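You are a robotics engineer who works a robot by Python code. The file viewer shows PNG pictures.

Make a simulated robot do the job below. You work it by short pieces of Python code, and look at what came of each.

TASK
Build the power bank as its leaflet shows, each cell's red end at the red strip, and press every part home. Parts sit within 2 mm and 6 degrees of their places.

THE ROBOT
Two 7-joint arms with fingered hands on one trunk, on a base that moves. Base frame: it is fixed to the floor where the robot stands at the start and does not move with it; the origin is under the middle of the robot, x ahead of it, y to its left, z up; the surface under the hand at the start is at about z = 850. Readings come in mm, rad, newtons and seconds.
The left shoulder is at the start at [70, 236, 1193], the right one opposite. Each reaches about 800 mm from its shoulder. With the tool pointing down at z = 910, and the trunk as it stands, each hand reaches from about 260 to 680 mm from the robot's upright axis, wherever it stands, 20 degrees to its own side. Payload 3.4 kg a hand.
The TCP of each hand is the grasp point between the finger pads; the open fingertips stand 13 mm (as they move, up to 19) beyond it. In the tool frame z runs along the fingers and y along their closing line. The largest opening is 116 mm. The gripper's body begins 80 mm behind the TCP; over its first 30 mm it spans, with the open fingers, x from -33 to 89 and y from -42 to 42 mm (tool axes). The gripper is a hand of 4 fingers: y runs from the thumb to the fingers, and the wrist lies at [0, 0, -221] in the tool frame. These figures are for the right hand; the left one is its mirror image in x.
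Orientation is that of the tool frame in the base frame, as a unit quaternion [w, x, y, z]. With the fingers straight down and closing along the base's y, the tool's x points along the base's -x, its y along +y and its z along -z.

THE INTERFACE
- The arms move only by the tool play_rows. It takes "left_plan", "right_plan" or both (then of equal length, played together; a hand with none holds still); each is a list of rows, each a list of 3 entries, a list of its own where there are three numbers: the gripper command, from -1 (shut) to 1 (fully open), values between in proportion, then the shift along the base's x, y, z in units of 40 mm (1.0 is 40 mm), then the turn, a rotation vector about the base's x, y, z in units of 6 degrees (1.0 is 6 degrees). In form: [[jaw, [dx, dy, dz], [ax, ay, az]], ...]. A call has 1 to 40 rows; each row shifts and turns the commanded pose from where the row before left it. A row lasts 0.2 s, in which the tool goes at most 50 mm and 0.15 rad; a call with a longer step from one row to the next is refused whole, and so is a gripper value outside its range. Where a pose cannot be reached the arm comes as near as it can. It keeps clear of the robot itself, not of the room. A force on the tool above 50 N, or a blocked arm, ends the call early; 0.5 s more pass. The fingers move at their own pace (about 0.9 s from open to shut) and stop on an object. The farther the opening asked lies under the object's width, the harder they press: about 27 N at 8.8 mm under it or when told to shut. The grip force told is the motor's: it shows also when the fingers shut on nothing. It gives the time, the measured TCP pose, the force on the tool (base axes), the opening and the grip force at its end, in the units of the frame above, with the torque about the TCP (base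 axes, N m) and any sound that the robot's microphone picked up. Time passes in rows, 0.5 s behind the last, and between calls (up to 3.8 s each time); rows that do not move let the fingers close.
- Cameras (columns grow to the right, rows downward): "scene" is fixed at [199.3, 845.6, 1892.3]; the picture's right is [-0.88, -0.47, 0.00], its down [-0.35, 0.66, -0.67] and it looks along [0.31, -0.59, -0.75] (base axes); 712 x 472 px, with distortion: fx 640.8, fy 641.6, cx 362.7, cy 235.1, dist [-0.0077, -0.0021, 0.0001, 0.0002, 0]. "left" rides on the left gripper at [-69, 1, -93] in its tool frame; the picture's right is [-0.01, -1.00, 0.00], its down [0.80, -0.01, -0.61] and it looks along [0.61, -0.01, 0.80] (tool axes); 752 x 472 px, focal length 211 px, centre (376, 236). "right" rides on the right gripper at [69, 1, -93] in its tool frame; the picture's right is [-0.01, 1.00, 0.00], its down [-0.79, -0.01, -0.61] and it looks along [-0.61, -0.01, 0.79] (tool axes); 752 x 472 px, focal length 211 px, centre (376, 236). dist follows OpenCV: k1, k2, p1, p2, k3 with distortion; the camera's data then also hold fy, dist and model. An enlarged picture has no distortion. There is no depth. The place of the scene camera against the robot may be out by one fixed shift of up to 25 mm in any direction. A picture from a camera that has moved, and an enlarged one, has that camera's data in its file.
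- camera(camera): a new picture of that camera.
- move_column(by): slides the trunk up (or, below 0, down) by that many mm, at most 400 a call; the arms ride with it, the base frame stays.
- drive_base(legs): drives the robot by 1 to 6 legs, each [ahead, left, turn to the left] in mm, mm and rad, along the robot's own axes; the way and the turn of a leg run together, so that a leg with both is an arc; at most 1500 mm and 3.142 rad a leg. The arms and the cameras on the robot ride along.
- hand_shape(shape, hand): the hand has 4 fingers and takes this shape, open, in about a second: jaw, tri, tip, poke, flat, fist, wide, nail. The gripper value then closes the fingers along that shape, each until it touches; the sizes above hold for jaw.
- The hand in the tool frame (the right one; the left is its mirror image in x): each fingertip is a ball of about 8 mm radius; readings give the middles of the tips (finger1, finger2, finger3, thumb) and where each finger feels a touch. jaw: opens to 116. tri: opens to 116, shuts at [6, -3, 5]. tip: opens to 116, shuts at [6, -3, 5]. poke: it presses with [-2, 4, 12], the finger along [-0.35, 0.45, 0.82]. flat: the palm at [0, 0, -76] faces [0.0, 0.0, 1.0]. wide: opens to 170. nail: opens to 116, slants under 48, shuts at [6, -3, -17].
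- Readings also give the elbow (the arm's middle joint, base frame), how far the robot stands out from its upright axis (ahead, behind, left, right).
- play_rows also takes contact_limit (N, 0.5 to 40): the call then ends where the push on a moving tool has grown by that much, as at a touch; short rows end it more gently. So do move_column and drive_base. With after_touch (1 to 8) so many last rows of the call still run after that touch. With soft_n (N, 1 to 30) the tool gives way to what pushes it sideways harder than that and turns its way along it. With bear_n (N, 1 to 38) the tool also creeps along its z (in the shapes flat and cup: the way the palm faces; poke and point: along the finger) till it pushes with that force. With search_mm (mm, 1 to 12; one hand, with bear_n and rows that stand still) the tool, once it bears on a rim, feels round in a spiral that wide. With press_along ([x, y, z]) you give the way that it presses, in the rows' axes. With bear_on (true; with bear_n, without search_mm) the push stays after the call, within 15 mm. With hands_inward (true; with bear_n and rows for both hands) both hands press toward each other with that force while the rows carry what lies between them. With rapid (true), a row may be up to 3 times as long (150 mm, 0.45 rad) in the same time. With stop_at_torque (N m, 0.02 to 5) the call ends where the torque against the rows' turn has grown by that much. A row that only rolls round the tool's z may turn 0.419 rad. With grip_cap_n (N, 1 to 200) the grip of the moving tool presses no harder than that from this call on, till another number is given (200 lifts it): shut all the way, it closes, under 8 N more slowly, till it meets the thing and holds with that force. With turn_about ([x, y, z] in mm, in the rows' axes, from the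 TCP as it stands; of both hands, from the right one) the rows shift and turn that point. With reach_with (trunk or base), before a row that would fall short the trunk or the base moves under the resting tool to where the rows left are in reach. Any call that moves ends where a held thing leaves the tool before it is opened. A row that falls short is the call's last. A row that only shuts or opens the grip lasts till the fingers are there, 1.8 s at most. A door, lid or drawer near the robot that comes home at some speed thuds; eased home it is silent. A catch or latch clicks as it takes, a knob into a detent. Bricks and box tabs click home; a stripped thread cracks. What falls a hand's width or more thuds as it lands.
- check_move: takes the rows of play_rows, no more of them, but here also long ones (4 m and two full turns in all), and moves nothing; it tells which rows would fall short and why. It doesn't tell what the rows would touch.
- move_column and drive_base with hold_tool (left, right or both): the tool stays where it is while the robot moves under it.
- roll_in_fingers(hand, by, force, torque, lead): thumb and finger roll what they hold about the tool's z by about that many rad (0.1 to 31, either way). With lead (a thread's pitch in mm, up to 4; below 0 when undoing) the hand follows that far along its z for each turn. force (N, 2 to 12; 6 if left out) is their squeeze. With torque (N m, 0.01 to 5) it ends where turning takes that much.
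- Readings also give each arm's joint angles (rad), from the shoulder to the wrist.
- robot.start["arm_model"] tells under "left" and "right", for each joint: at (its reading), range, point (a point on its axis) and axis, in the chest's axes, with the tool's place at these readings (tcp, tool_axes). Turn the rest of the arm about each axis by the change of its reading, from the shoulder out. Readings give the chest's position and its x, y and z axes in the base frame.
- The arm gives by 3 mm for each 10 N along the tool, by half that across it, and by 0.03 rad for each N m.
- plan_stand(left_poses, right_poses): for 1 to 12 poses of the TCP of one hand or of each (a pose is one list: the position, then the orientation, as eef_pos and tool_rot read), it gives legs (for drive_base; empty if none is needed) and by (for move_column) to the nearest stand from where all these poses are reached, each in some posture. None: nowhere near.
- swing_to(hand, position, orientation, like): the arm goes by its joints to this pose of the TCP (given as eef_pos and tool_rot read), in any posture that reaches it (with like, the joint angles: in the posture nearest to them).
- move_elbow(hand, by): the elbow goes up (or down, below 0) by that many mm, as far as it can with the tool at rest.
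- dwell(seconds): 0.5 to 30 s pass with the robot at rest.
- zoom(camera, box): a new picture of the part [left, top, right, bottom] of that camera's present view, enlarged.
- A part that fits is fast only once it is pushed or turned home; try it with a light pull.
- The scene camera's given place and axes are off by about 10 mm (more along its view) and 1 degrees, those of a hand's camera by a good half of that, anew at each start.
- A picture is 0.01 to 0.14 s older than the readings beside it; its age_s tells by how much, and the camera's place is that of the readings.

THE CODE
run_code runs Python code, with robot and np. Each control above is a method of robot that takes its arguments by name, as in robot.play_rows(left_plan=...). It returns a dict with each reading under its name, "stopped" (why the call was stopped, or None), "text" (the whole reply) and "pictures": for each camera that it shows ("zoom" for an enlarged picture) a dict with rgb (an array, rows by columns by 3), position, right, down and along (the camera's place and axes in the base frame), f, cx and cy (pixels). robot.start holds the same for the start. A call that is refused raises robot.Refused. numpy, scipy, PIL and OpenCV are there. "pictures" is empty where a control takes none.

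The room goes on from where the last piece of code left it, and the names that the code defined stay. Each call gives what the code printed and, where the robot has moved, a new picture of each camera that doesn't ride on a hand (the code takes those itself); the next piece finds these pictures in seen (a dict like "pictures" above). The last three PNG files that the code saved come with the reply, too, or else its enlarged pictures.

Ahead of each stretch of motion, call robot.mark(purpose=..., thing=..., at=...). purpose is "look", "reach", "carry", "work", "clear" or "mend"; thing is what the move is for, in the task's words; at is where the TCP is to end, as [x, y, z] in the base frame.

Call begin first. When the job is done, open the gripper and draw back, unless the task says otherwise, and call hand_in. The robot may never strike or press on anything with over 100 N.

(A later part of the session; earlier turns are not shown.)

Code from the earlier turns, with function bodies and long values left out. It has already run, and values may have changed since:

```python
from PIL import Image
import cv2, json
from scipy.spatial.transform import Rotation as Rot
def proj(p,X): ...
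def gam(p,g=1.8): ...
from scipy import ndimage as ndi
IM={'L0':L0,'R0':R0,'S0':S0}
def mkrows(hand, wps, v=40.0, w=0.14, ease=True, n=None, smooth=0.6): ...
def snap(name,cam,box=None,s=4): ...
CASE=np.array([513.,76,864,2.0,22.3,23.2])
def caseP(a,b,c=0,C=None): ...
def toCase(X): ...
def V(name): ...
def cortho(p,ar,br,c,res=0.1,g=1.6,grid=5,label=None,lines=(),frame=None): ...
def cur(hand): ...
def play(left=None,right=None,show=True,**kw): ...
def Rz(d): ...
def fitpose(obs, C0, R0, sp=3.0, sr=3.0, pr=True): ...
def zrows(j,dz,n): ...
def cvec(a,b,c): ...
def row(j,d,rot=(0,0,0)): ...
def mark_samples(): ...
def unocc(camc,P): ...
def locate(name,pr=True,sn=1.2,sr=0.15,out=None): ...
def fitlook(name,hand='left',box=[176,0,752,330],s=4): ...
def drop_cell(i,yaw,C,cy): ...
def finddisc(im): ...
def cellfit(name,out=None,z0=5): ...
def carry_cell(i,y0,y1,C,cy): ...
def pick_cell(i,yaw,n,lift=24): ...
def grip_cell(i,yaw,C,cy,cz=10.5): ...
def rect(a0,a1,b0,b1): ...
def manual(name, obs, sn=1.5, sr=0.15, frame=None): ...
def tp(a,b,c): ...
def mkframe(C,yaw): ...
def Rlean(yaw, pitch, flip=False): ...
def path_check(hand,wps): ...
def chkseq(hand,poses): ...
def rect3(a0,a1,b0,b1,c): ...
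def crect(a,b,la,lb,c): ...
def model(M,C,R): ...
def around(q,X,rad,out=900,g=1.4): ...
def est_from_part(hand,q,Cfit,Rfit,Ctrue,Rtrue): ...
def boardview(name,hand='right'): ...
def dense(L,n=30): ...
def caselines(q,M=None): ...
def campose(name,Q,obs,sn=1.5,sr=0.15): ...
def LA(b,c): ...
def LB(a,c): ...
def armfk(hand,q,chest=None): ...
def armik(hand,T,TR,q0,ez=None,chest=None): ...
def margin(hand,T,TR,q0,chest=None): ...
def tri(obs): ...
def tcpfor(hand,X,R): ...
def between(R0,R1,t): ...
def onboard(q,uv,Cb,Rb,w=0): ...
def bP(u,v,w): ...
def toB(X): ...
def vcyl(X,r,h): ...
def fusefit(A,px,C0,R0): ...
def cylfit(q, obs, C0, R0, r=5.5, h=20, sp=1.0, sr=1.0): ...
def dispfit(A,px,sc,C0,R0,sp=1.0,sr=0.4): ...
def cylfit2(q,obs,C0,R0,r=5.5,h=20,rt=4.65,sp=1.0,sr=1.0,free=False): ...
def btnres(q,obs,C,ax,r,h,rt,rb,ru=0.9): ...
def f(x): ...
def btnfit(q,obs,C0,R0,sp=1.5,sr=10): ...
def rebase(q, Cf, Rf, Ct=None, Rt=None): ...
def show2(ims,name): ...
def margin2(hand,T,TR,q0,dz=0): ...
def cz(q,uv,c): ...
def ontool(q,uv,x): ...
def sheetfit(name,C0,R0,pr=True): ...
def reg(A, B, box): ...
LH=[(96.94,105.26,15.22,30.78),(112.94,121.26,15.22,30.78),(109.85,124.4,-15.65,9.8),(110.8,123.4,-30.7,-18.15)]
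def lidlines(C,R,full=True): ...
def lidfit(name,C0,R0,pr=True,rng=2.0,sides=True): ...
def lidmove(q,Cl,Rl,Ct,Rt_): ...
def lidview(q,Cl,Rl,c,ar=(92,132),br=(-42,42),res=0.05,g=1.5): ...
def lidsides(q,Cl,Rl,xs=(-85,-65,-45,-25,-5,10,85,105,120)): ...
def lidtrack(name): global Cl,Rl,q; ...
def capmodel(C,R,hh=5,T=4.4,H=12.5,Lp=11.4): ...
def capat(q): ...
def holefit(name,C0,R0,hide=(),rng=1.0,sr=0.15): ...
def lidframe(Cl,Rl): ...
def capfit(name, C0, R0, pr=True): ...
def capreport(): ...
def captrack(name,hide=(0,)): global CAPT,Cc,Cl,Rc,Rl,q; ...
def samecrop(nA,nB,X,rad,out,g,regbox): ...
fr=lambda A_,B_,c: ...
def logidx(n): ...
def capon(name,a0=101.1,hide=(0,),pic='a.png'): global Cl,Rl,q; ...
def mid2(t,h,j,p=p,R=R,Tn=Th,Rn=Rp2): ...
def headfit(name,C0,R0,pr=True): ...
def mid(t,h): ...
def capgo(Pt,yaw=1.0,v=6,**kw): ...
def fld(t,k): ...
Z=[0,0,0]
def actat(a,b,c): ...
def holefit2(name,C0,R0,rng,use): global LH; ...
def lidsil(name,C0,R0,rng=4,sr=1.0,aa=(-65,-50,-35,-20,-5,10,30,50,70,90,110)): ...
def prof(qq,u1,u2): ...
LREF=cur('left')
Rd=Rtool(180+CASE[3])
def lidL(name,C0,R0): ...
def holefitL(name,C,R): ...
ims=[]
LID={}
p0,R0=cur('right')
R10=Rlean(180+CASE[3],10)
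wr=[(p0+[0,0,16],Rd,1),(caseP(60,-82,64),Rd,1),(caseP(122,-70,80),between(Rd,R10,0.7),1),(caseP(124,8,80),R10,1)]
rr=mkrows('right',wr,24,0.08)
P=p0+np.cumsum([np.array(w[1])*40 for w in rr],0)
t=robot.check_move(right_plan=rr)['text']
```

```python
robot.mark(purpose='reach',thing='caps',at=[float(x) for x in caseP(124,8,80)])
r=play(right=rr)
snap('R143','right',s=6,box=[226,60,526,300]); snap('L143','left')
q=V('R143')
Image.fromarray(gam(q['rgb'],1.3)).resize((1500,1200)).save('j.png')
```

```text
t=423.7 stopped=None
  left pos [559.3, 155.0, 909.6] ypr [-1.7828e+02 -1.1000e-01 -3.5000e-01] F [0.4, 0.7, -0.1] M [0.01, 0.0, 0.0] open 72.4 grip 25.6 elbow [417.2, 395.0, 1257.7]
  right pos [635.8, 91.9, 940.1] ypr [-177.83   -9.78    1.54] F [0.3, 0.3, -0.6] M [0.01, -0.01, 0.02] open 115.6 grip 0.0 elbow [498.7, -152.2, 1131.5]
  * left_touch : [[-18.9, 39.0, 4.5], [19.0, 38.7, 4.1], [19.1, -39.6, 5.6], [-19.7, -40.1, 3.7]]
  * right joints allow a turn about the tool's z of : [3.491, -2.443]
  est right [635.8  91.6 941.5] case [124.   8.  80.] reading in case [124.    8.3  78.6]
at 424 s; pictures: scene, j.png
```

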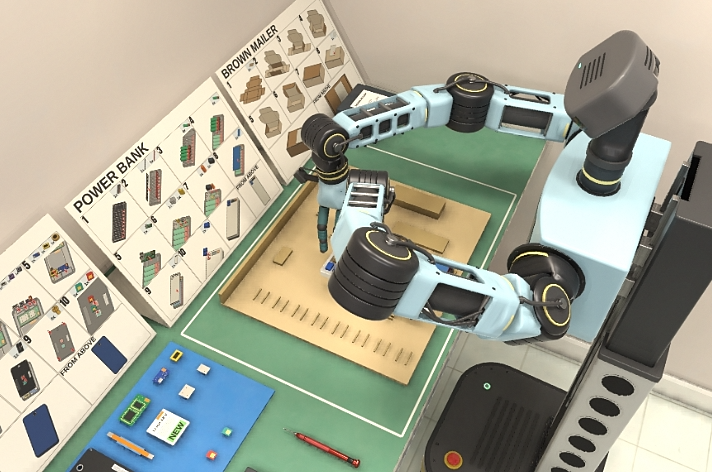

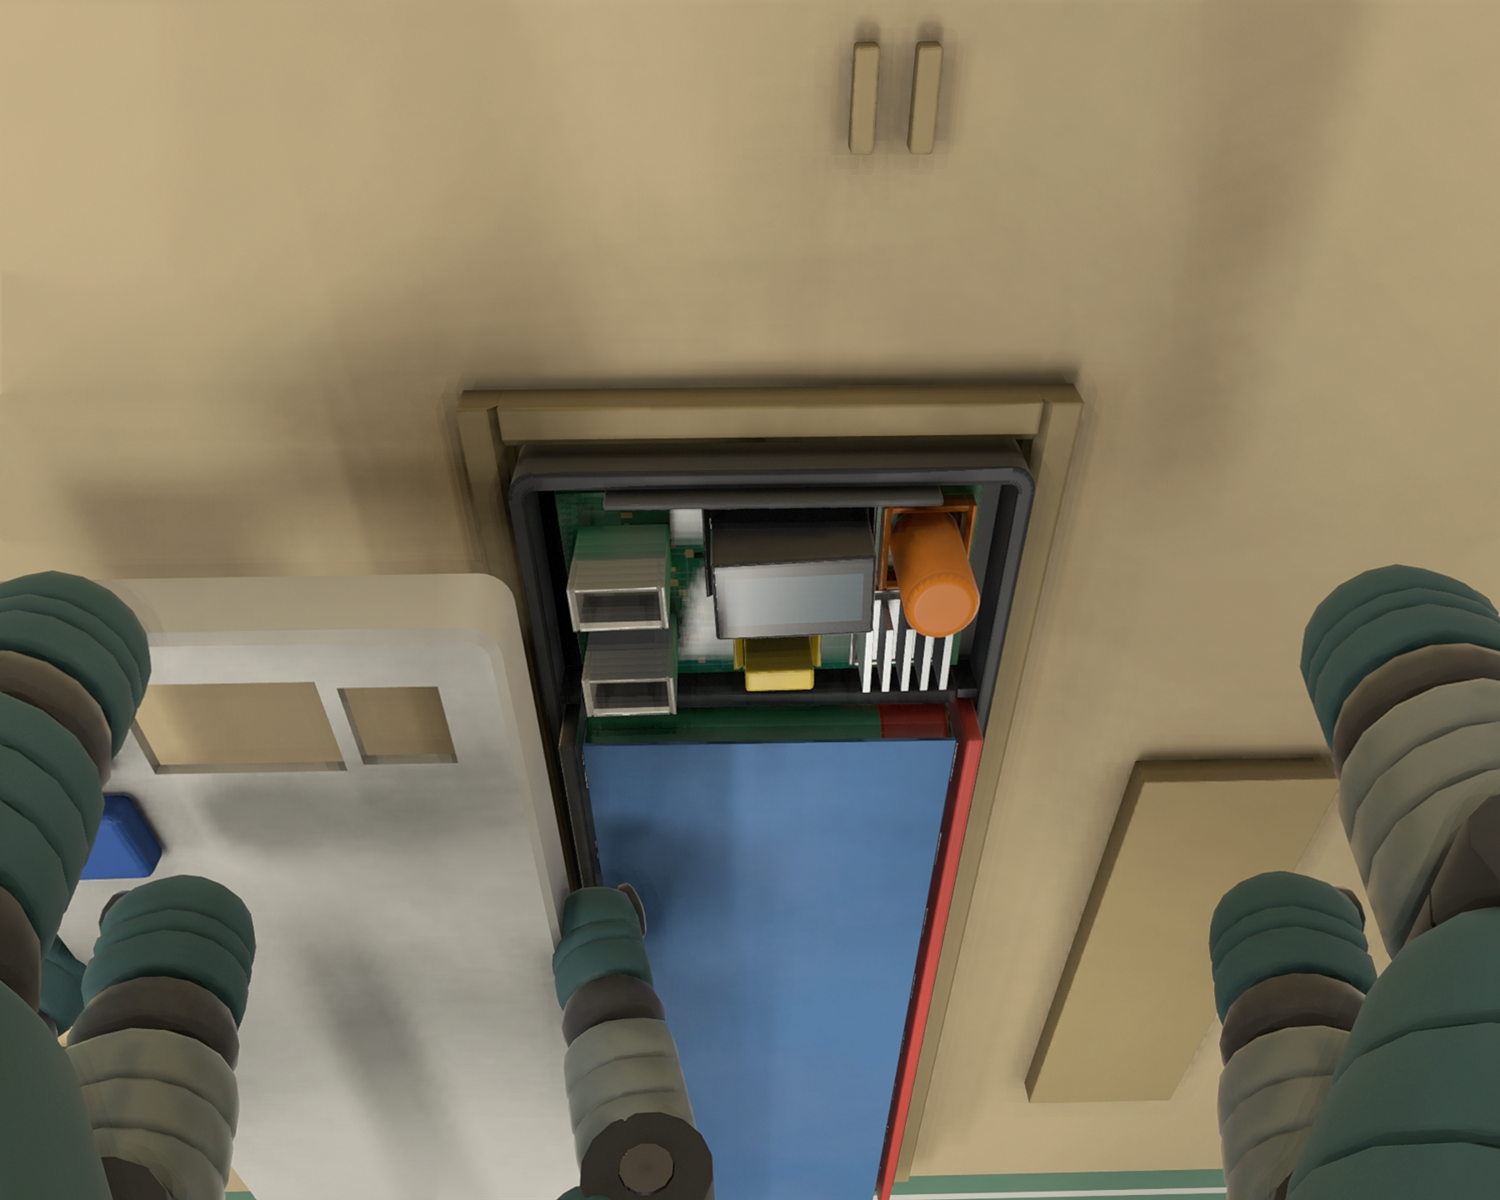

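```python
def gedge(q,C0,R0,P0,P1,nrm,ts,rng,sign,obs,chan=None,minstep=6,first=False):
    key='_g' if chan is None else '_g'+chan
    if key not in q:
        im=ndi.gaussian_filter(q['rgb'].astype(float),(1,1,0))
        q[key]={'_g':im.mean(2),'_gw':(im[...,0]-im[...,2])/(im.sum(2)+30)*500,'_gb':(im[...,2]-im[...,0]*0.3-im[...,1]*0.7)/(im.sum(2)+10)*300}[key]
    G=q[key]
    for t in ts:
        M=np.array(P0,float)*(1-t)+np.array(P1,float)*t; s=np.linspace(-rng,rng,121)
        uv=proj(q,C0+R0.apply(M+np.outer(s,nrm)))
        if uv.min()<3 or uv[:,0].max()>G.shape[1]-3 or uv[:,1].max()>G.shape[0]-3: continue
        v=ndi.map_coordinates(G,[uv[:,1]-.5,uv[:,0]-.5],order=1); g=ndi.gaussian_filter1d(np.gradient(v),60*0.08/rng)*sign
        k=int(np.argmax(g))
        if k<3 or k>117 or g[k]*60/rng*0.5<minstep: continue
        obs.append((q,(tuple(P0),tuple(P1)),uv[k]))
q=V('R143'); C0=caseP(0.5,1,24.0); R0=Rz(CASE[3])
i1=cortho(q,(85,145),(-52,52),-12.3,0.07,1.8,5,frame=lidframe(C0,R0))
q1=V('R131'); C1,R1=holefit2('R131',caseP(0.2,0.6,23.4),Rz(CASE[3]),0.7,(2,3))
i2=cortho(q1,(110,145),(-52,52),-12.3,0.07,1.8,5,frame=lidframe(C1,R1))
Image.fromarray(np.vstack([i1,i2])).save('j.png')
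```

```text
pos(case) [109.18   0.77  23.39] ypr(case) [ 0.06 -0.01  0.01] sd [0.23 0.06 0.27 0.14 0.15 0.14]
 res [ 0.03 -0.19 -0.06  0.07  0.12 -0.13 -0.02  0.    0.01 -0.08  0.08  0.07
  0.01 -0.03 -0.    0.02 -0.01  0.03  0.03 -0.01  0.01  0.01  0.02]
at 424 s; pictures: j.png
```

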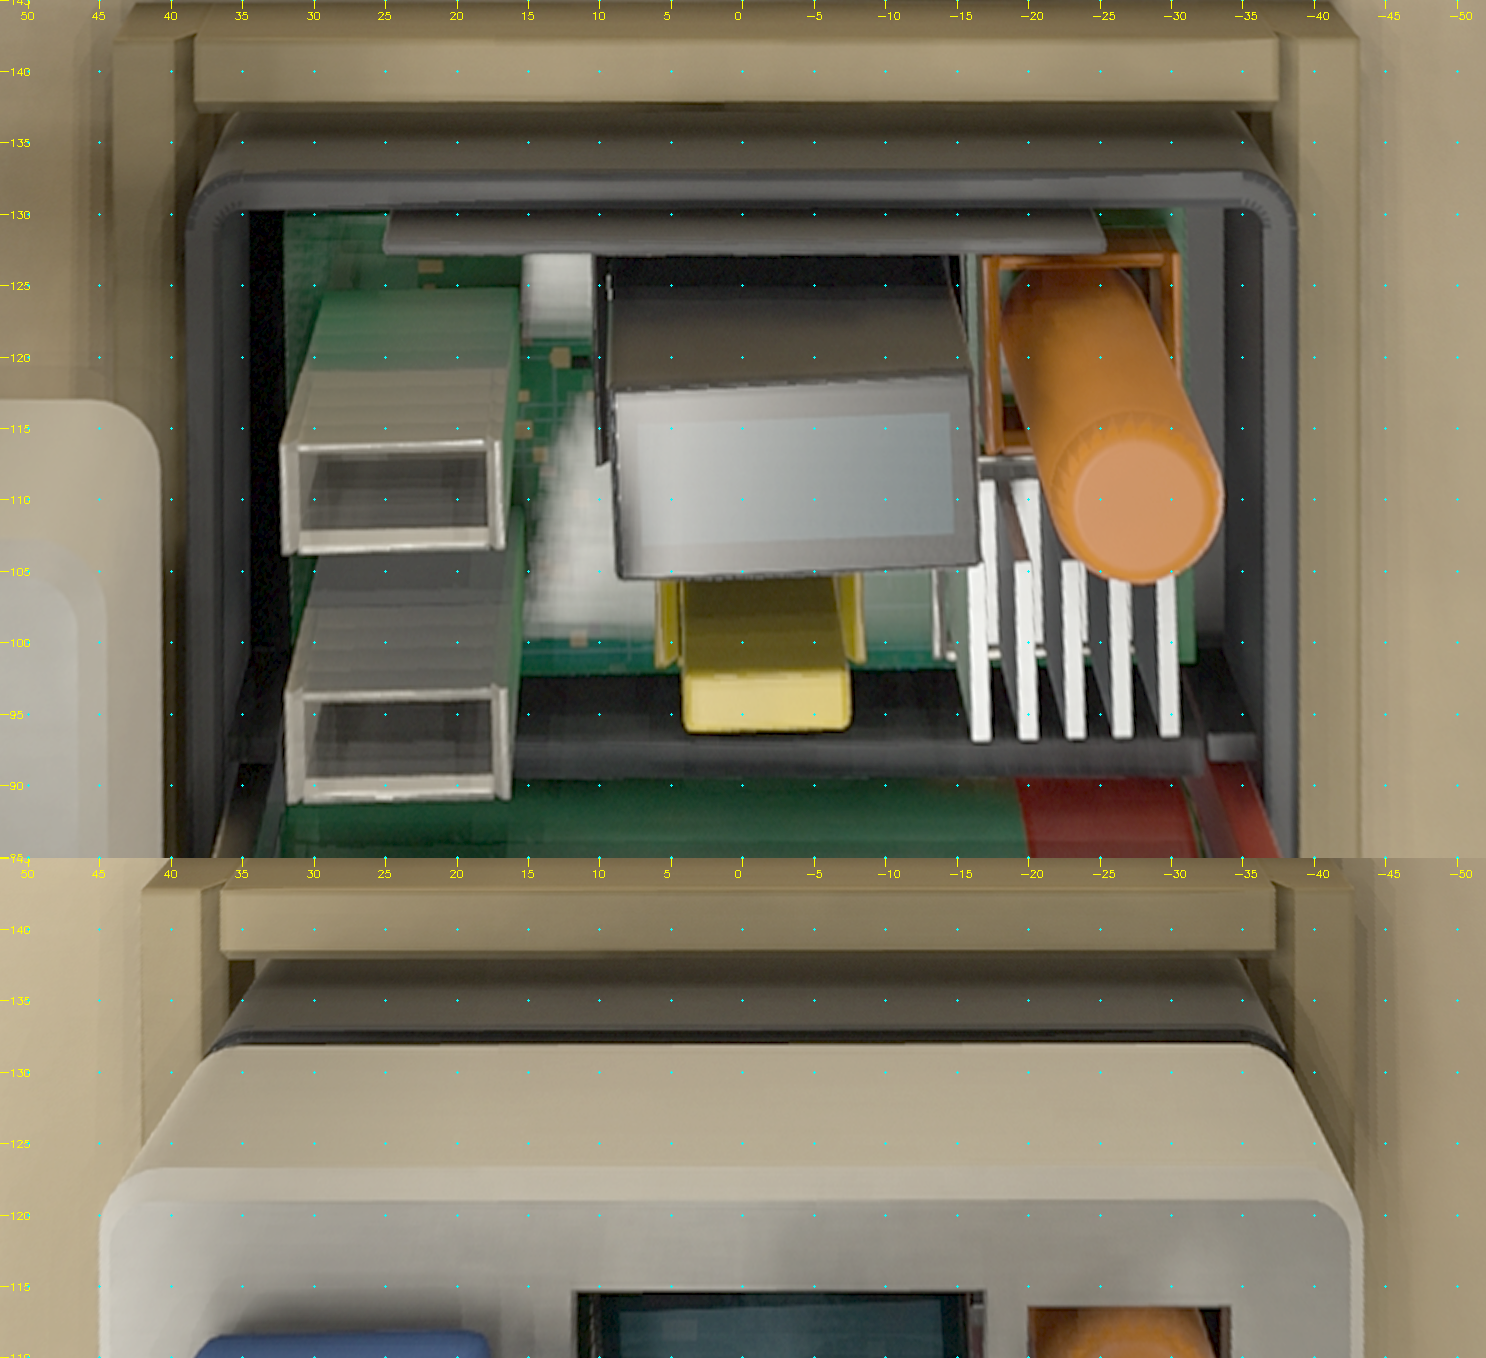

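```python
pl,RlL=cur('left')
tgt=LREF[0]+np.array([0,0,6.5]); d=tgt-pl; print(d)
robot.mark(purpose='carry',thing='lid',at=[float(x) for x in tgt])
fs=np.array([3,9,15,18,15,10,4,1,0,0,0,0])/75; fz=np.array([0,0,0,0,0,0.5,1.5,2.5,3,3,2,1])/13.5
rl=[row(-1,[d[0]*s,d[1]*s,d[2]*z],Z) for s,z in zip(fs,fz)]
t=robot.check_move(left_plan=rl)['text']; print(t)
if t.startswith('every row'):
    r=play(left=rl)
    snap('R144','right',s=6,box=[226,60,526,360]); snap('L144','left')
    Image.fromarray(gam(V('R144')['rgb'],1.3)).resize((1300,1300)).save('j.png')
```

```text
[  2.51678226 -74.95776015 -13.5       ]
every row is in reach
left fingertips at the last pose, as now bent (base frame): [[543.0, 37.0, 891.0], [581.0, 38.0, 891.0], [578.0, 126.0, 891.0], [540.0, 124.0, 891.0]]
t=426.4 stopped=None
  left pos [560.9, 80.9, 897.4] ypr [-1.7828e+02 -1.1000e-01 -3.5000e-01] F [0.6, -0.1, -0.9] M [0.0, -0.04, 0.02] open 72.4 grip 26.1 elbow [456.0, 331.4, 1257.3]
  right pos [635.8, 91.9, 940.0] ypr [-177.94   -9.78    1.43] F [0.0, 0.5, 0.2] M [0.01, 0.02, -0.01] open 115.6 grip 0.0 elbow [498.7, -152.2, 1131.5]
  * left_touch : [[-19.1, 39.1, 4.1], [19.0, 39.3, 3.6], [19.3, -40.5, 5.2], [-18.5, -39.8, 4.2]]
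  * left joints allow a turn about the tool's z of : [5.934, -0.524]
  est left [561.3  80.9 896.8] case [49.2 -0.2 35.3] reading in case [48.8 -0.2 35.9]
at 426 s; pictures: scene, j.png
```

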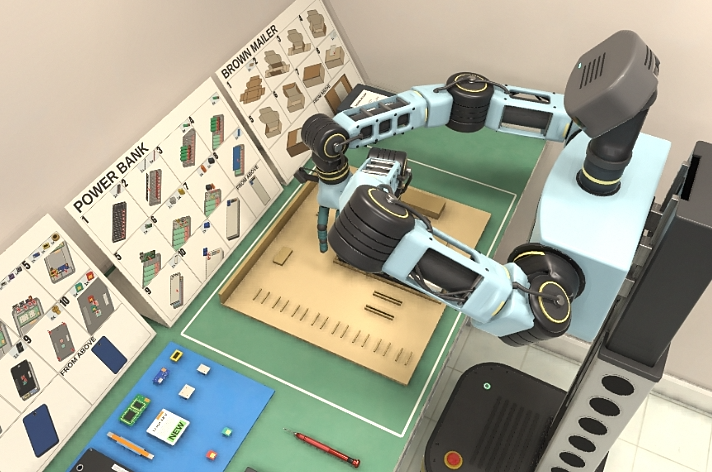

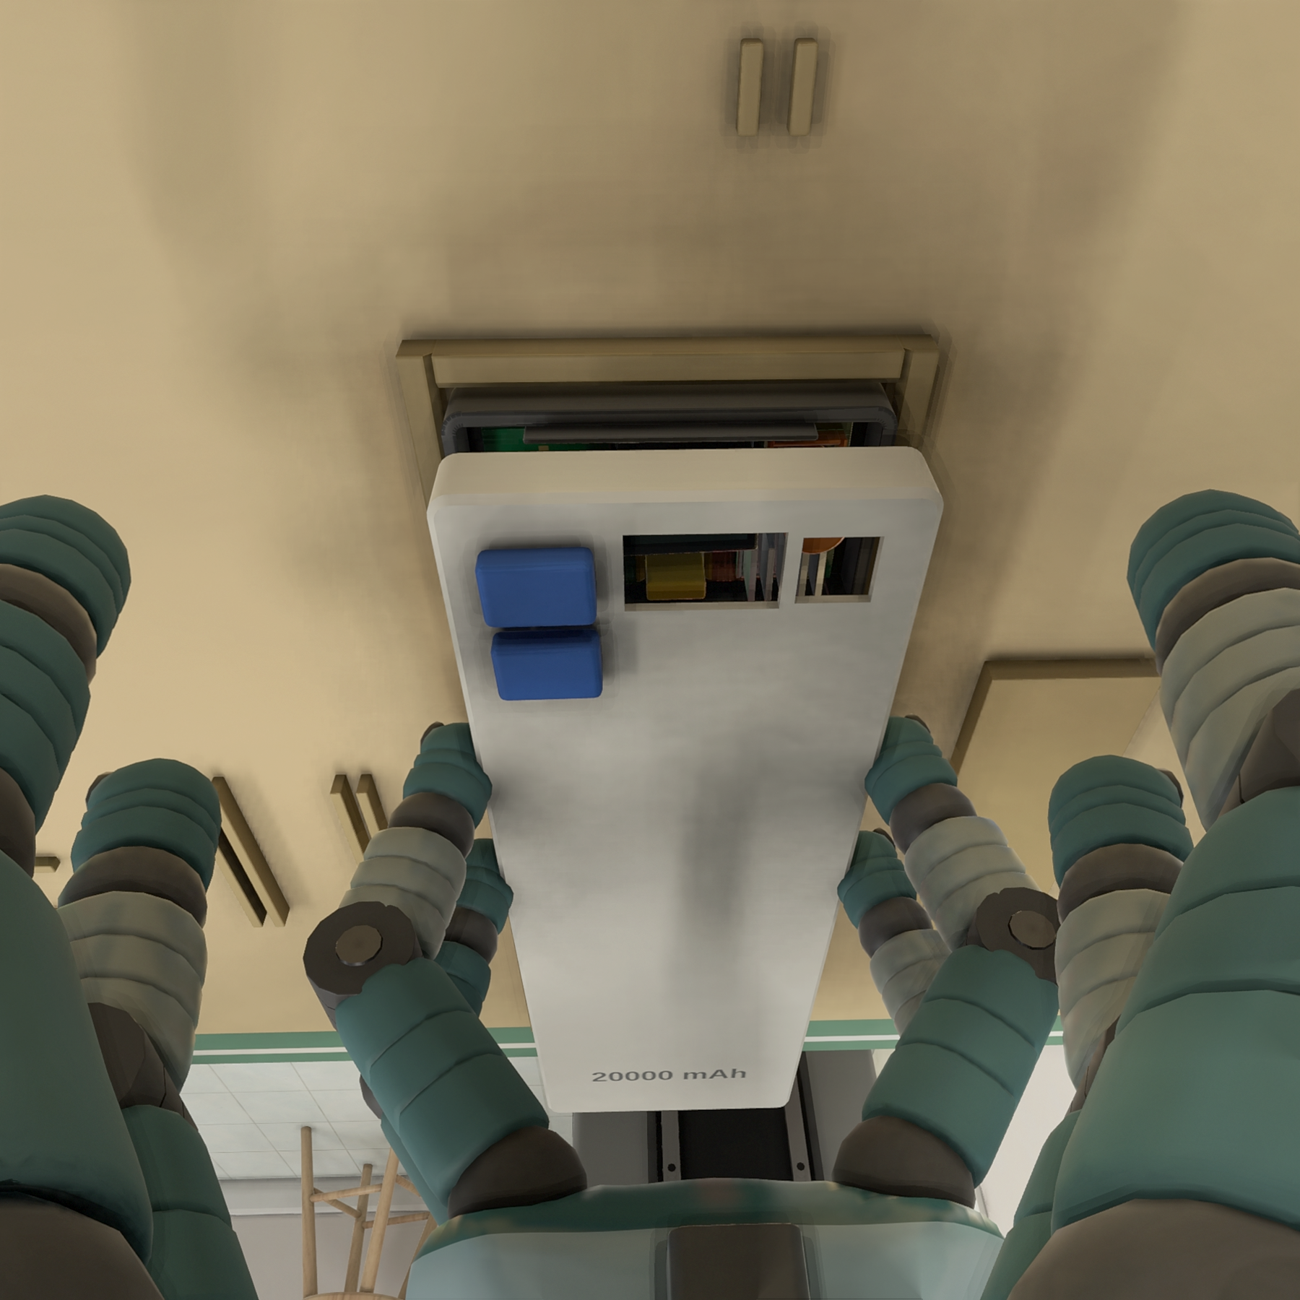

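```python
import io,contextlib
qA=V('R143')
def reg(qb,qa=qA):
    out=[]
    for (x0,y0,x1,y1) in ((990,30,1160,210),(530,450,720,535),(1150,440,1330,530)):
        A_=qa['rgb'][y0:y1,x0:x1].astype(np.float32).mean(2); B_=qb['rgb'][y0:y1,x0:x1].astype(np.float32).mean(2)
        f=lambda I:cv2.GaussianBlur(I,(0,0),1.2)-cv2.GaussianBlur(I,(0,0),4)
        W=np.eye(2,3,dtype=np.float32); _,W=cv2.findTransformECC(f(A_),f(B_),W,cv2.MOTION_TRANSLATION,(3,100,1e-6),None,1); out.append(W[:,2])
    return np.array(out)
def asA(name):
    qb=V(name); sh=reg(qb); s=sh[1:].mean(0); print('shift px',np.round(sh,2).tolist())
    qn=dict(qA); [qn.pop(k,None) for k in ('_g','_gw','_gb')]; qn['rgb']=qb['rgb']; qn['cx']=qA['cx']+s[0]; qn['cy']=qA['cy']+s[1]
    return qn
# case rim in R143 (frame = seat frame of the lid)
Cs,Rs=caseP(1.85,1.05,25.0),Rz(CASE[3])
for rng in (1.5,0.8):
    obs=[]
    gedge(qA,Cs,Rs,(-60,-39.2,-14.0),(122,-39.2,-14.0),(0,-1,0),np.linspace(0.78,1,8),rng,1,obs,'w')
    gedge(qA,Cs,Rs,(-60,39.2,-14.0),(122,39.2,-14.0),(0,1,0),np.linspace(0.86,1,6),rng,1,obs,'w')
    gedge(qA,Cs,Rs,(131.2,-30,-14.0),(131.2,30,-14.0),(1,0,0),np.linspace(0,1,9),rng,1,obs,None,2)
    Cs,Rs=fitpose(obs,Cs,Rs,sp=3,sr=0.15)
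Image.fromarray(cortho(qA,(90,128),(8,38),-1.0,0.035,1.6,1,frame=lidframe(Cs,Rs),lines=[[(x0,y0),(x1,y0),(x1,y1),(x0,y1),(x0,y0)] for x0,x1,y0,y1 in LH])).save('j.png')
Image.fromarray(cortho(qA,(85,140),(-45,45),-14.0,0.07,1.8,5,frame=lidframe(Cs,Rs),lines=[[(85,39.2),(131.2,39.2),(131.2,-39.2),(85,-39.2)]])).save('k.png')
qB=asA('R144')
```

```text
pos(case) [ 2.05  1.1  24.79] ypr(case) [0.   0.03 0.05] sd [0.11 0.2  0.34 0.14 0.15 0.1 ]
 res [ 0.01  0.01  0.01  0.01  0.01 -0.01 -0.01 -0.03 -0.42 -0.4   0.21  0.16
  0.11  0.07  0.08  0.04  0.02 -0.   -0.04 -0.06 -0.03]
pos(case) [ 2.05  1.12 24.84] ypr(case) [-0.01  0.05  0.09] sd [0.11 0.2  0.34 0.14 0.15 0.1 ]
 res [-0.02 -0.01  0.02  0.02  0.    0.    0.   -0.01 -0.43 -0.4   0.2   0.19
  0.11  0.06  0.07  0.05  0.01 -0.    0.   -0.01 -0.04 -0.05 -0.03]
shift px [[0.699999988079071, 3.0899999141693115], [0.9399999976158142, 2.2200000286102295], [1.4800000190734863, 2.7200000286102295]]
at 426 s; pictures: j.png, k.png
```

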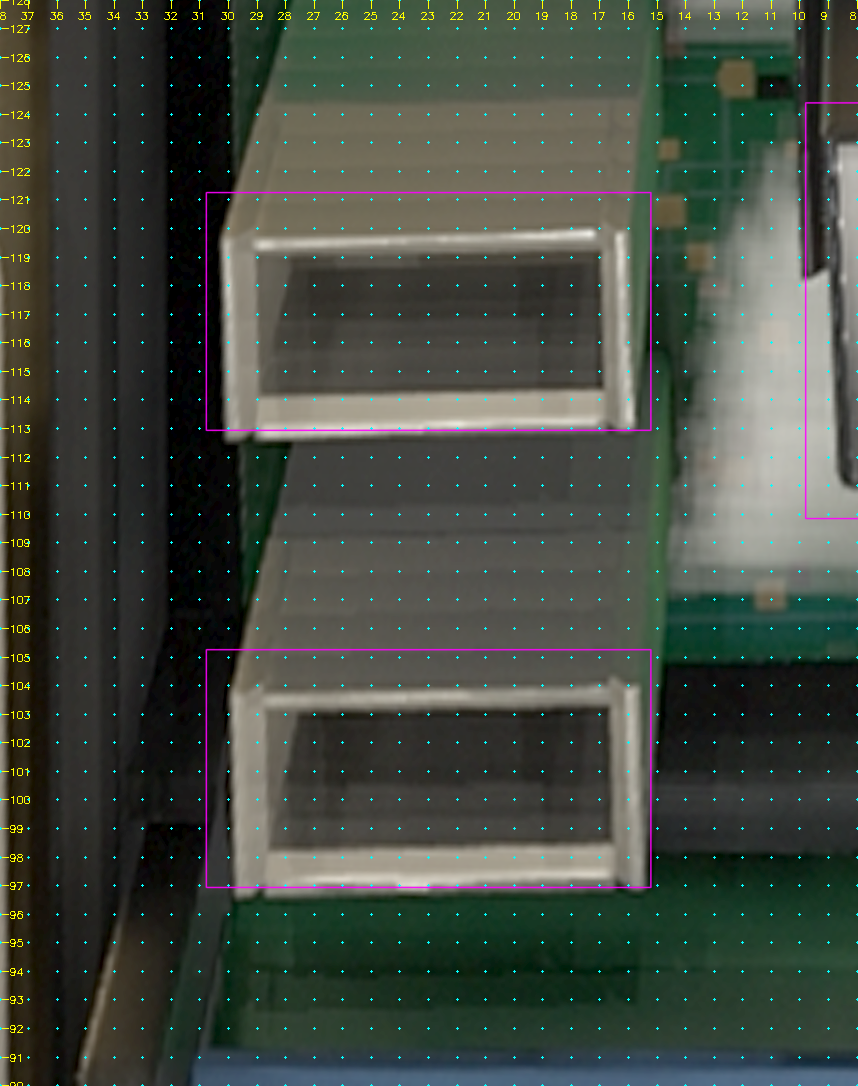

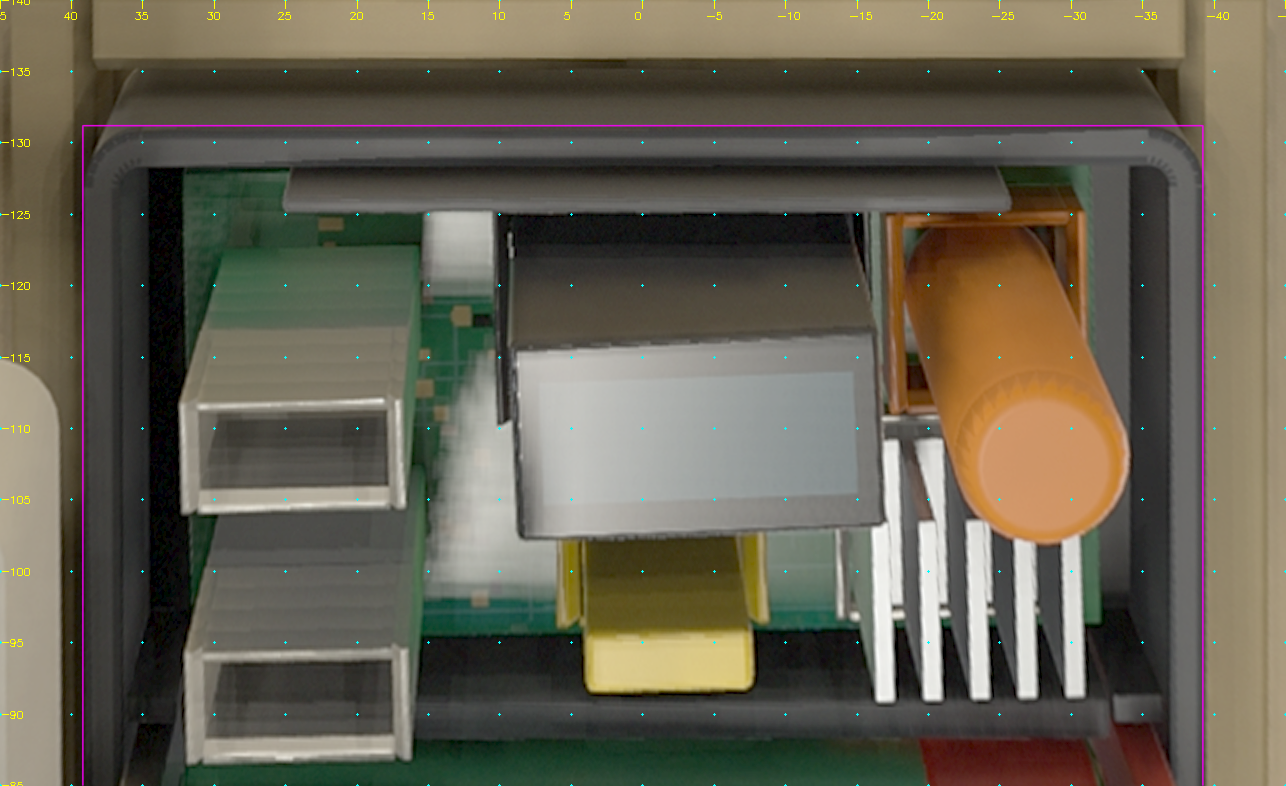

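```python
def lidfitA(qn,C,R,pr=True):
    IM['_n']=qn
    for rng in (3,1.2,0.8):
        obs=[]
        for sg in (1,-1):
            gedge(qn,C,R,(-90,sg*39.2,-1.3),(124,sg*39.2,-1.3),(0,sg,0),[0.02,0.15,0.3,0.8,0.85,0.9,0.95,1.0],rng,1,obs,'w',3)
        for x0,x1,y0,y1 in LH[2:]:
            gedge(qn,C,R,(x1,y0,0),(x1,y1,0),(1,0,0),[.15,.4,.6,.85],rng,1,obs)
        gedge(qn,C,R,(LH[2][0],LH[2][3],0),(LH[2][1],LH[2][3],0),(0,1,0),[.3,.5,.8],rng,1,obs)
        gedge(qn,C,R,(-96.5,-30,-1.0),(-96.5,30,-1.0),(-1,0,0),[.3,.5,.7],rng*3,-1,obs,None,2)
        C,R=fitpose(obs,C,R,sp=3,sr=0.5,pr=pr and rng==0.8)
    return C,R
print(qB.keys())
Cq,Rq=lidfitA(qB,Cs+[0,0,12],Rs)
print('lid front in seat frame',Rs.inv().apply(Cq+Rq.apply([109,0,0])-Cs)-[109,0,0],'back',Rs.inv().apply(Cq+Rq.apply([-90,0,0])-Cs)+[90,0,0],(Rs.inv()*Rq).as_euler('ZYX',degrees=True))
ln=[[(a-5.7,b-8.7),(a+5.7,b-8.7),(a+5.7,b+8.7),(a-5.7,b+8.7),(a-5.7,b-8.7)] for a,b in ((100.9,22.4),(116.9,22.4))]
i1=cortho(qB,(90,128),(8,38),4.0,0.04,1.5,1,frame=lidframe(Cq,Rq),lines=ln)
i2=cortho(qB,(85,140),(-45,45),0,0.08,1.5,5,frame=lidframe(Cq,Rq),lines=[[(85,39.2),(131.2,39.2),(131.2,-39.2),(85,-39.2)]]+[[(x0,y0),(x1,y0),(x1,y1),(x0,y1),(x0,y0)] for x0,x1,y0,y1 in LH[2:]])
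show2([i1,i2],'j.png')
```

```text
dict_keys(['rgb', 'position', 'right', 'down', 'along', 'f', 'cx', 'cy', 'cam', 'tcp', 'R', 'tips', 'T', 'TR'])
pos(case) [ 2.39 -0.79 37.91] ypr(case) [ 0.21 -0.4   0.1 ] sd [0.13 0.09 0.12 0.25 0.04 0.04]
 res [-0.31 -0.07  0.   -0.01  0.01  0.15  0.13 -0.07 -0.04 -0.06 -0.03 -0.04
 -0.   -0.    0.02  0.02 -0.04 -0.03 -0.01 -0.01  0.07  0.11  0.1  -0.05
  0.05  0.12]
lid front in seat frame [ 0.3173302  -1.45200128 13.93186703] back [ 0.32515939 -2.24211025 12.35335986] [ 0.22749473 -0.45448617  0.00349938]
at 426 s; pictures: j.png
```

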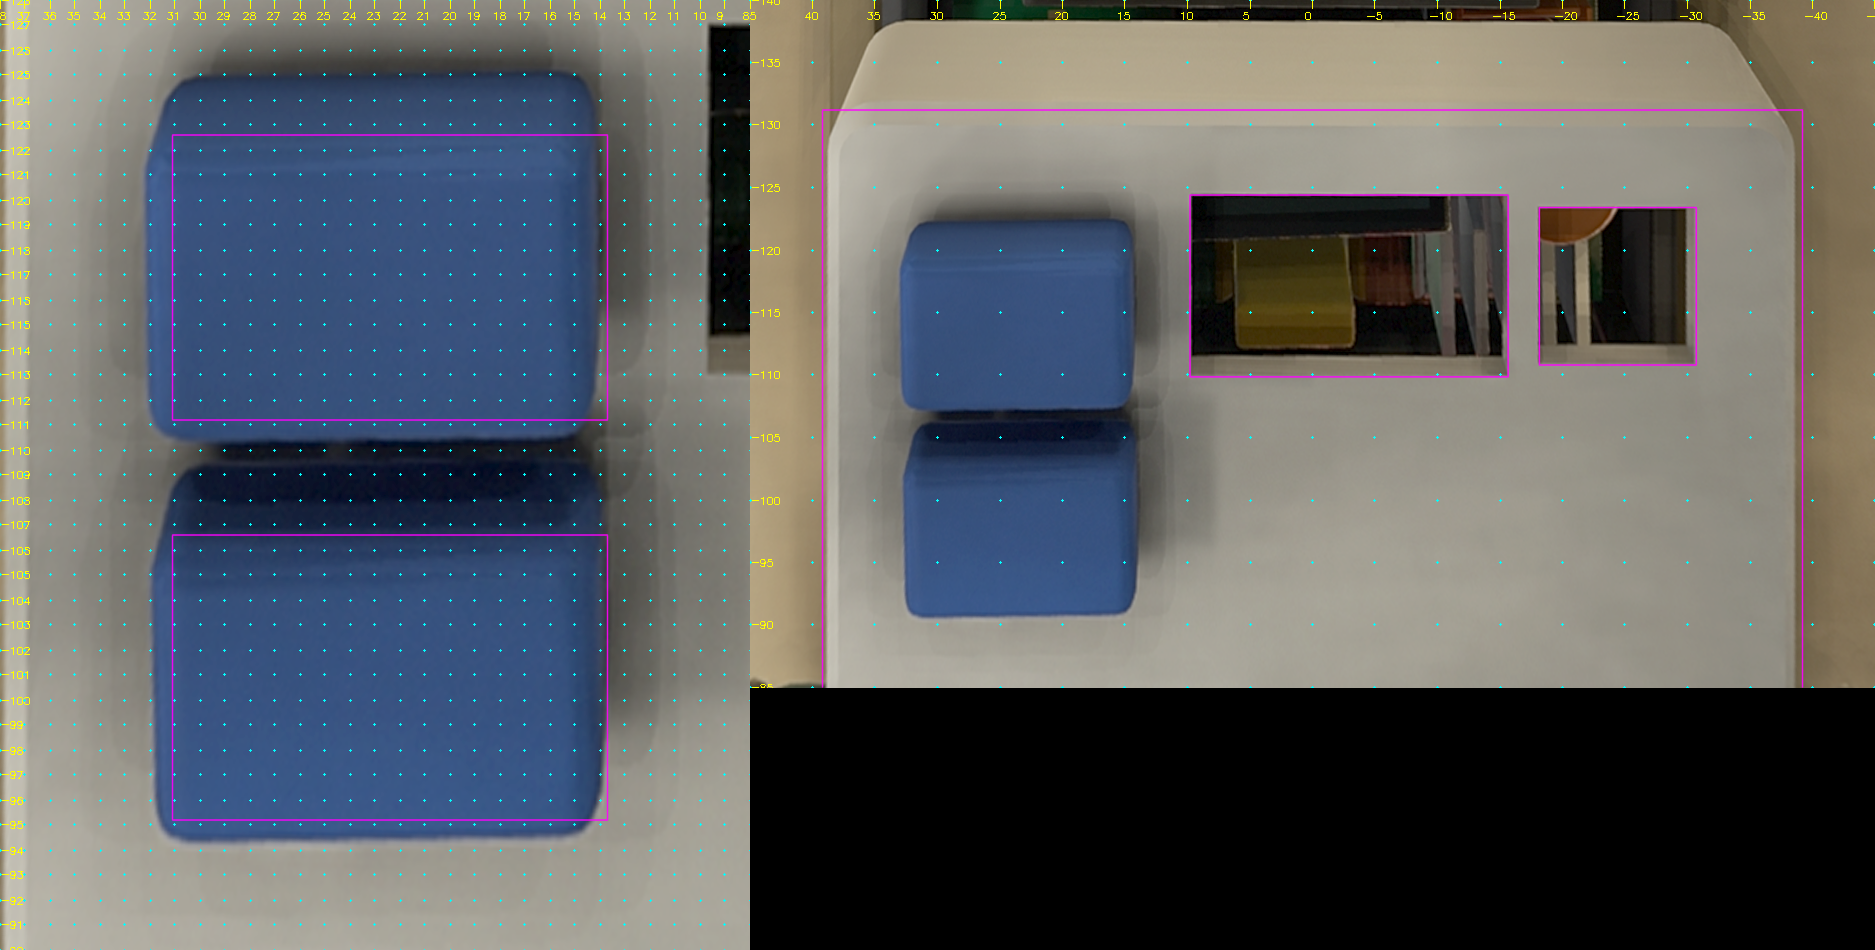

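```python
def jigreg(n0,n1,c=-1.0):
    qa,qb=V(n0),V(n1); f=lambda I:cv2.GaussianBlur(I,(0,0),1.2)-cv2.GaussianBlur(I,(0,0),6)
    out=[]
    for (ar,br) in (((-50,-20),(72,125)),((-35,5),(160,235)),((-55,-25),(-120,-70)),((-15,20),(-215,-155)),((215,260),(-75,-10)),((215,260),(60,125))):
        A_=cortho(qa,ar,br,c,0.15,1,0).astype(np.float32).mean(2); B_=cortho(qb,ar,br,c,0.15,1,0).astype(np.float32).mean(2)
        W=np.eye(2,3,dtype=np.float32)
        try:
            sh,_=cv2.phaseCorrelate(f(A_),f(B_),cv2.createHanningWindow(A_.shape[::-1],cv2.CV_32F)); W[:,2]=sh
            cc,W=cv2.findTransformECC(f(A_),f(B_),W,cv2.MOTION_TRANSLATION,(3,100,1e-6),None,1)
            out.append((np.mean(ar),np.mean(br),-W[1,2]*0.15,-W[0,2]*0.15,cc))
        except Exception as e: out.append((np.mean(ar),np.mean(br),np.nan,np.nan,0))
    print(np.round(out,2)); return np.array(out)
o=jigreg('L135','L144'); o=jigreg('L135','L138')
for n in ('L135','L138','L144'): print(n,np.round(toCase(V(n)['position']),2),np.round(toCase(V(n)['T']),2),np.round((Rz(-CASE[3])*V(n)['TR']).as_euler('ZYX',degrees=True),2))
show2([cortho(V(n),(-70,270),(-230,240),-1,0.55,1.2,50) for n in ('L135','L144')],'j.png')
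```

```text
[[-3.500e+01  9.850e+01        nan        nan  0.000e+00]
 [-1.500e+01  1.975e+02 -1.663e+01 -0.000e+00  9.900e-01]
 [-4.000e+01 -9.500e+01 -1.910e+00  3.600e-01  9.700e-01]
 [ 2.500e+00 -1.850e+02 -1.300e-01 -1.701e+01  8.400e-01]
 [ 2.375e+02 -4.250e+01  2.000e-01  3.100e-01  5.600e-01]
 [ 2.375e+02  9.250e+01        nan        nan  0.000e+00]]
[[-3.500e+01  9.850e+01 -1.270e+00  5.800e-01  9.100e-01]
 [-1.500e+01  1.975e+02  5.000e-02  8.440e+00  9.800e-01]
 [-4.000e+01 -9.500e+01 -1.010e+00  4.000e-02  9.900e-01]
 [ 2.500e+00 -1.850e+02 -1.000e-01 -6.820e+00  8.900e-01]
 [ 2.375e+02 -4.250e+01  9.300e-01  2.400e-01  4.100e-01]
 [ 2.375e+02  9.250e+01  6.400e-01  8.400e-01  7.100e-01]]
L135 [-15.14  -4.16 102.84] [47.54 -1.   21.68] [-2.6000e-01  4.0000e-02 -1.7983e+02]
L138 [-15.17  -4.82 108.13] [47.47 -1.39 26.95] [-2.1000e-01  7.0000e-02 -1.7969e+02]
L144 [-14.51  -5.73 115.72] [48.09 -2.21 34.52] [-2.1000e-01  1.0000e-01 -1.7962e+02]
at 426 s; pictures: j.png
```

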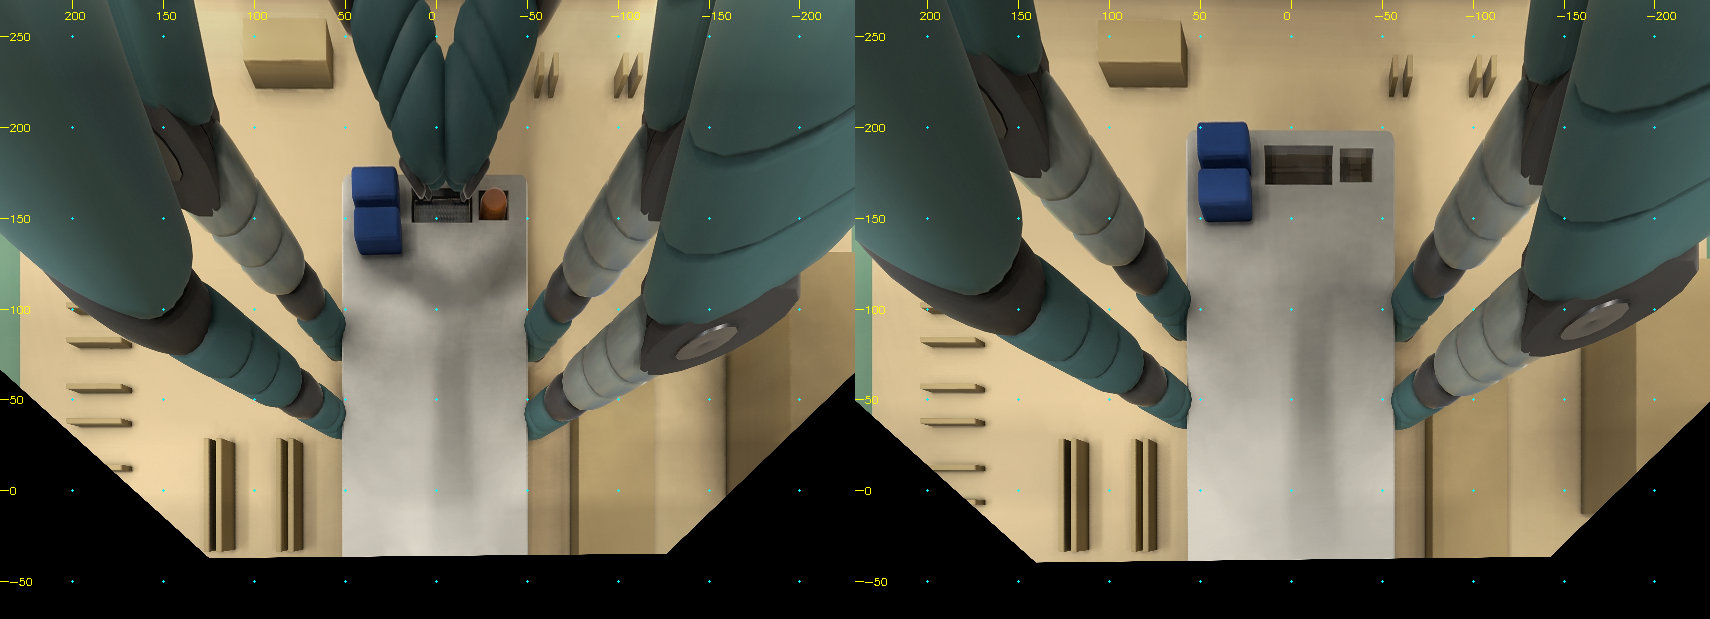

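```python
def jigreg(n0,n1):
    qa,qb=V(n0),V(n1); f=lambda I:cv2.GaussianBlur(I,(0,0),1.2)-cv2.GaussianBlur(I,(0,0),6)
    out=[]
    for (ar,br,c) in (((12,36),(70,92),2),((12,36),(108,134),2),((30,62),(162,210),-1),((5,25),(-86,-68),-2),((10,30),(-168,-148),-4),((212,245),(-115,-92),1),((212,245),(-72,-50),1),((214,236),(52,112),0)):
        A_=cortho(qa,ar,br,c,0.15,1,0).astype(np.float32).mean(2); B_=cortho(qb,ar,br,c,0.15,1,0).astype(np.float32).mean(2)
        W=np.eye(2,3,dtype=np.float32)
        try:
            cc,W=cv2.findTransformECC(f(A_),f(B_),W,cv2.MOTION_TRANSLATION,(3,200,1e-6),None,1)
            out.append((np.mean(ar),np.mean(br),-W[1,2]*0.15,-W[0,2]*0.15,cc))
        except Exception as e: out.append((np.mean(ar),np.mean(br),np.nan,np.nan,0))
    with np.printoptions(suppress=True): print(np.round(out,2))
    return np.array(out)
o=jigreg('L135','L144'); o=jigreg('L135','L138')
for n in ('L135','L138','L144'):
    qq=V(n); C,R=lidL(n,qq['T']+qq['TR'].apply([-49,0,-2.2]),Rz(CASE[3])); print(n,np.round(qq['TR'].inv().apply(C+R.apply([49,0,0])-qq['T']),2),np.round((qq['TR'].inv()*R).as_euler('ZYX',degrees=True),2))
```

```text
[[  24.     81.     -0.04    0.39    0.94]
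 [  24.    121.     -0.04    0.42    0.99]
 [  46.    186.      0.1     0.93    0.78]
 [  15.    -77.      0.19    0.55    0.8 ]
 [  20.   -158.     -0.18    0.4     0.93]
 [ 228.5  -103.5     0.15    0.23    0.63]
 [ 228.5   -61.      0.32    0.22    0.69]
 [ 225.     82.     -0.84   -5.02    0.17]]
[[  24.     81.     -0.29    0.66    0.98]
 [  24.    121.     -0.31    0.78    1.  ]
 [  46.    186.     -0.27    1.09    0.79]
 [  15.    -77.      0.49    0.14    0.93]
 [  20.   -158.     -0.41   -0.34    0.93]
 [ 228.5  -103.5     0.92    0.      0.72]
 [ 228.5   -61.      0.91    0.21    0.78]
 [ 225.     82.       nan     nan    0.  ]]
L135 [-0.   -0.57 -3.05] [-3.4000e-01  4.0000e-02  1.7992e+02]
L138 [-0.   -0.6  -3.03] [-3.5000e-01 -1.4000e-01  1.7977e+02]
L144 [-0.   -0.39 -2.81] [  -0.37    0.28 -179.86]
at 426 s; pictures: none, as the robot has not moved
```

```python
pl,RlL=cur('left')
robot.mark(purpose='carry',thing='lid',at=[float(x) for x in pl+cvec(-0.45,1.55,-5.3)])
rl=[row(-1,cvec(-0.3,1.0,-0.5),cvec(0,0.2,0)),row(-1,cvec(-0.15,0.55,-1.0),cvec(0,0.1,0))]+zrows(-1,-3.8,3)
r=play(left=rl,contact_limit=2)
def lidnow(n,h):
    global qB,Cq,Rq
    snap('R'+n,'right',s=6,box=[226,60,526,360]); snap('L'+n,'left')
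    qB=asA('R'+n); Cq,Rq=lidfitA(qB,Cs+[0,0,h],Rs)
    print('lid front in seat frame',np.round(Rs.inv().apply(Cq+Rq.apply([109,0,0])-Cs)-[109,0,0],2),'back',np.round(Rs.inv().apply(Cq+Rq.apply([-90,0,0])-Cs)+[90,0,0],2),np.round((Rs.inv()*Rq).as_euler('ZYX',degrees=True),2))
    ln=[[(a-5.7,b-8.7),(a+5.7,b-8.7),(a+5.7,b+8.7),(a-5.7,b+8.7),(a-5.7,b-8.7)] for a,b in ((100.9,22.4),(116.9,22.4))]
    i1=cortho(qB,(90,128),(8,38),4.0,0.05,1.5,1,frame=lidframe(Cq,Rq),lines=ln)
    i2=around(qB,Cq+Rq.apply([122,0,-5]),52,1010,g=1.5)['rgb']
    show2([i1,i2],'j.png')
lidnow('145',8.3)
o=jigreg('L135','L145'); print(np.round(toCase(V('L145')['T'])-toCase(V('L135')['T']),2),np.round((Rz(-CASE[3])*V('L145')['TR']).as_euler('ZYX',degrees=True),2))
```

```text
t=428.1 stopped=stopped in row 5 (left hand): the force on the tool changed by as much as was asked; the commanded pose now lies on the row's line, as far along as the tool got
  left pos [560.7, 82.9, 893.0] ypr [-178.28   -0.22   -0.35] F [0.2, 1.0, -0.4] M [-0.01, 0.02, 0.01] open 72.4 grip 26.0 elbow [456.5, 331.6, 1254.6]
  right pos [635.8, 91.9, 939.9] ypr [-177.94   -9.78    1.43] F [-0.1, -1.0, -1.7] M [0.02, -0.03, 0.02] open 115.6 grip 0.0 elbow [502.1, -151.4, 1131.1]
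  * left_touch : [[-19.0, 39.6, 4.0], [18.9, 39.1, 3.6], [19.5, -40.1, 4.7], [-18.9, -40.1, 3.4]]
  * left joints allow a turn about the tool's z of : [5.934, -0.349]
  * stopped in row 5 (left hand) : the force on the tool changed by as much as was asked; the commanded pose now lies on the row's line, as far along as the tool got
  est left [560.7  82.9 893. ] case [48.7  1.8 31.5] reading in case [48.7  1.8 31.5]
shift px [[1.690000057220459, 2.5799999237060547], [1.4600000381469727, 2.119999885559082], [2.259999990463257, 2.630000114440918]]
pos(case) [ 2.19  1.9  33.96] ypr(case) [ 0.16 -0.17  0.12] sd [0.13 0.1  0.12 0.25 0.05 0.04]
 res [-0.26 -0.05 -0.01 -0.02  0.01  0.18  0.02 -0.03 -0.05 -0.04 -0.05 -0.01
  0.01  0.02  0.01 -0.03 -0.02 -0.03 -0.01  0.08  0.11  0.08 -0.05  0.03
  0.12]
lid front in seat frame [0.13 1.13 9.54] back [0.13 0.52 8.77] [ 0.17 -0.22  0.02]
[[  24.     81.       nan     nan    0.  ]
 [  24.    121.       nan     nan    0.  ]
 [  46.    186.       nan     nan    0.  ]
 [  15.    -77.       nan     nan    0.  ]
 [  20.   -158.     -0.42    0.87    0.93]
 [ 228.5  -103.5      nan     nan    0.  ]
 [ 228.5   -61.       nan     nan    0.  ]
 [ 225.     82.       nan     nan    0.  ]]
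[1.7  2.42 8.7 ] [-1.6000e-01  2.1000e-01 -1.7973e+02]
at 428 s; pictures: scene, j.png
```

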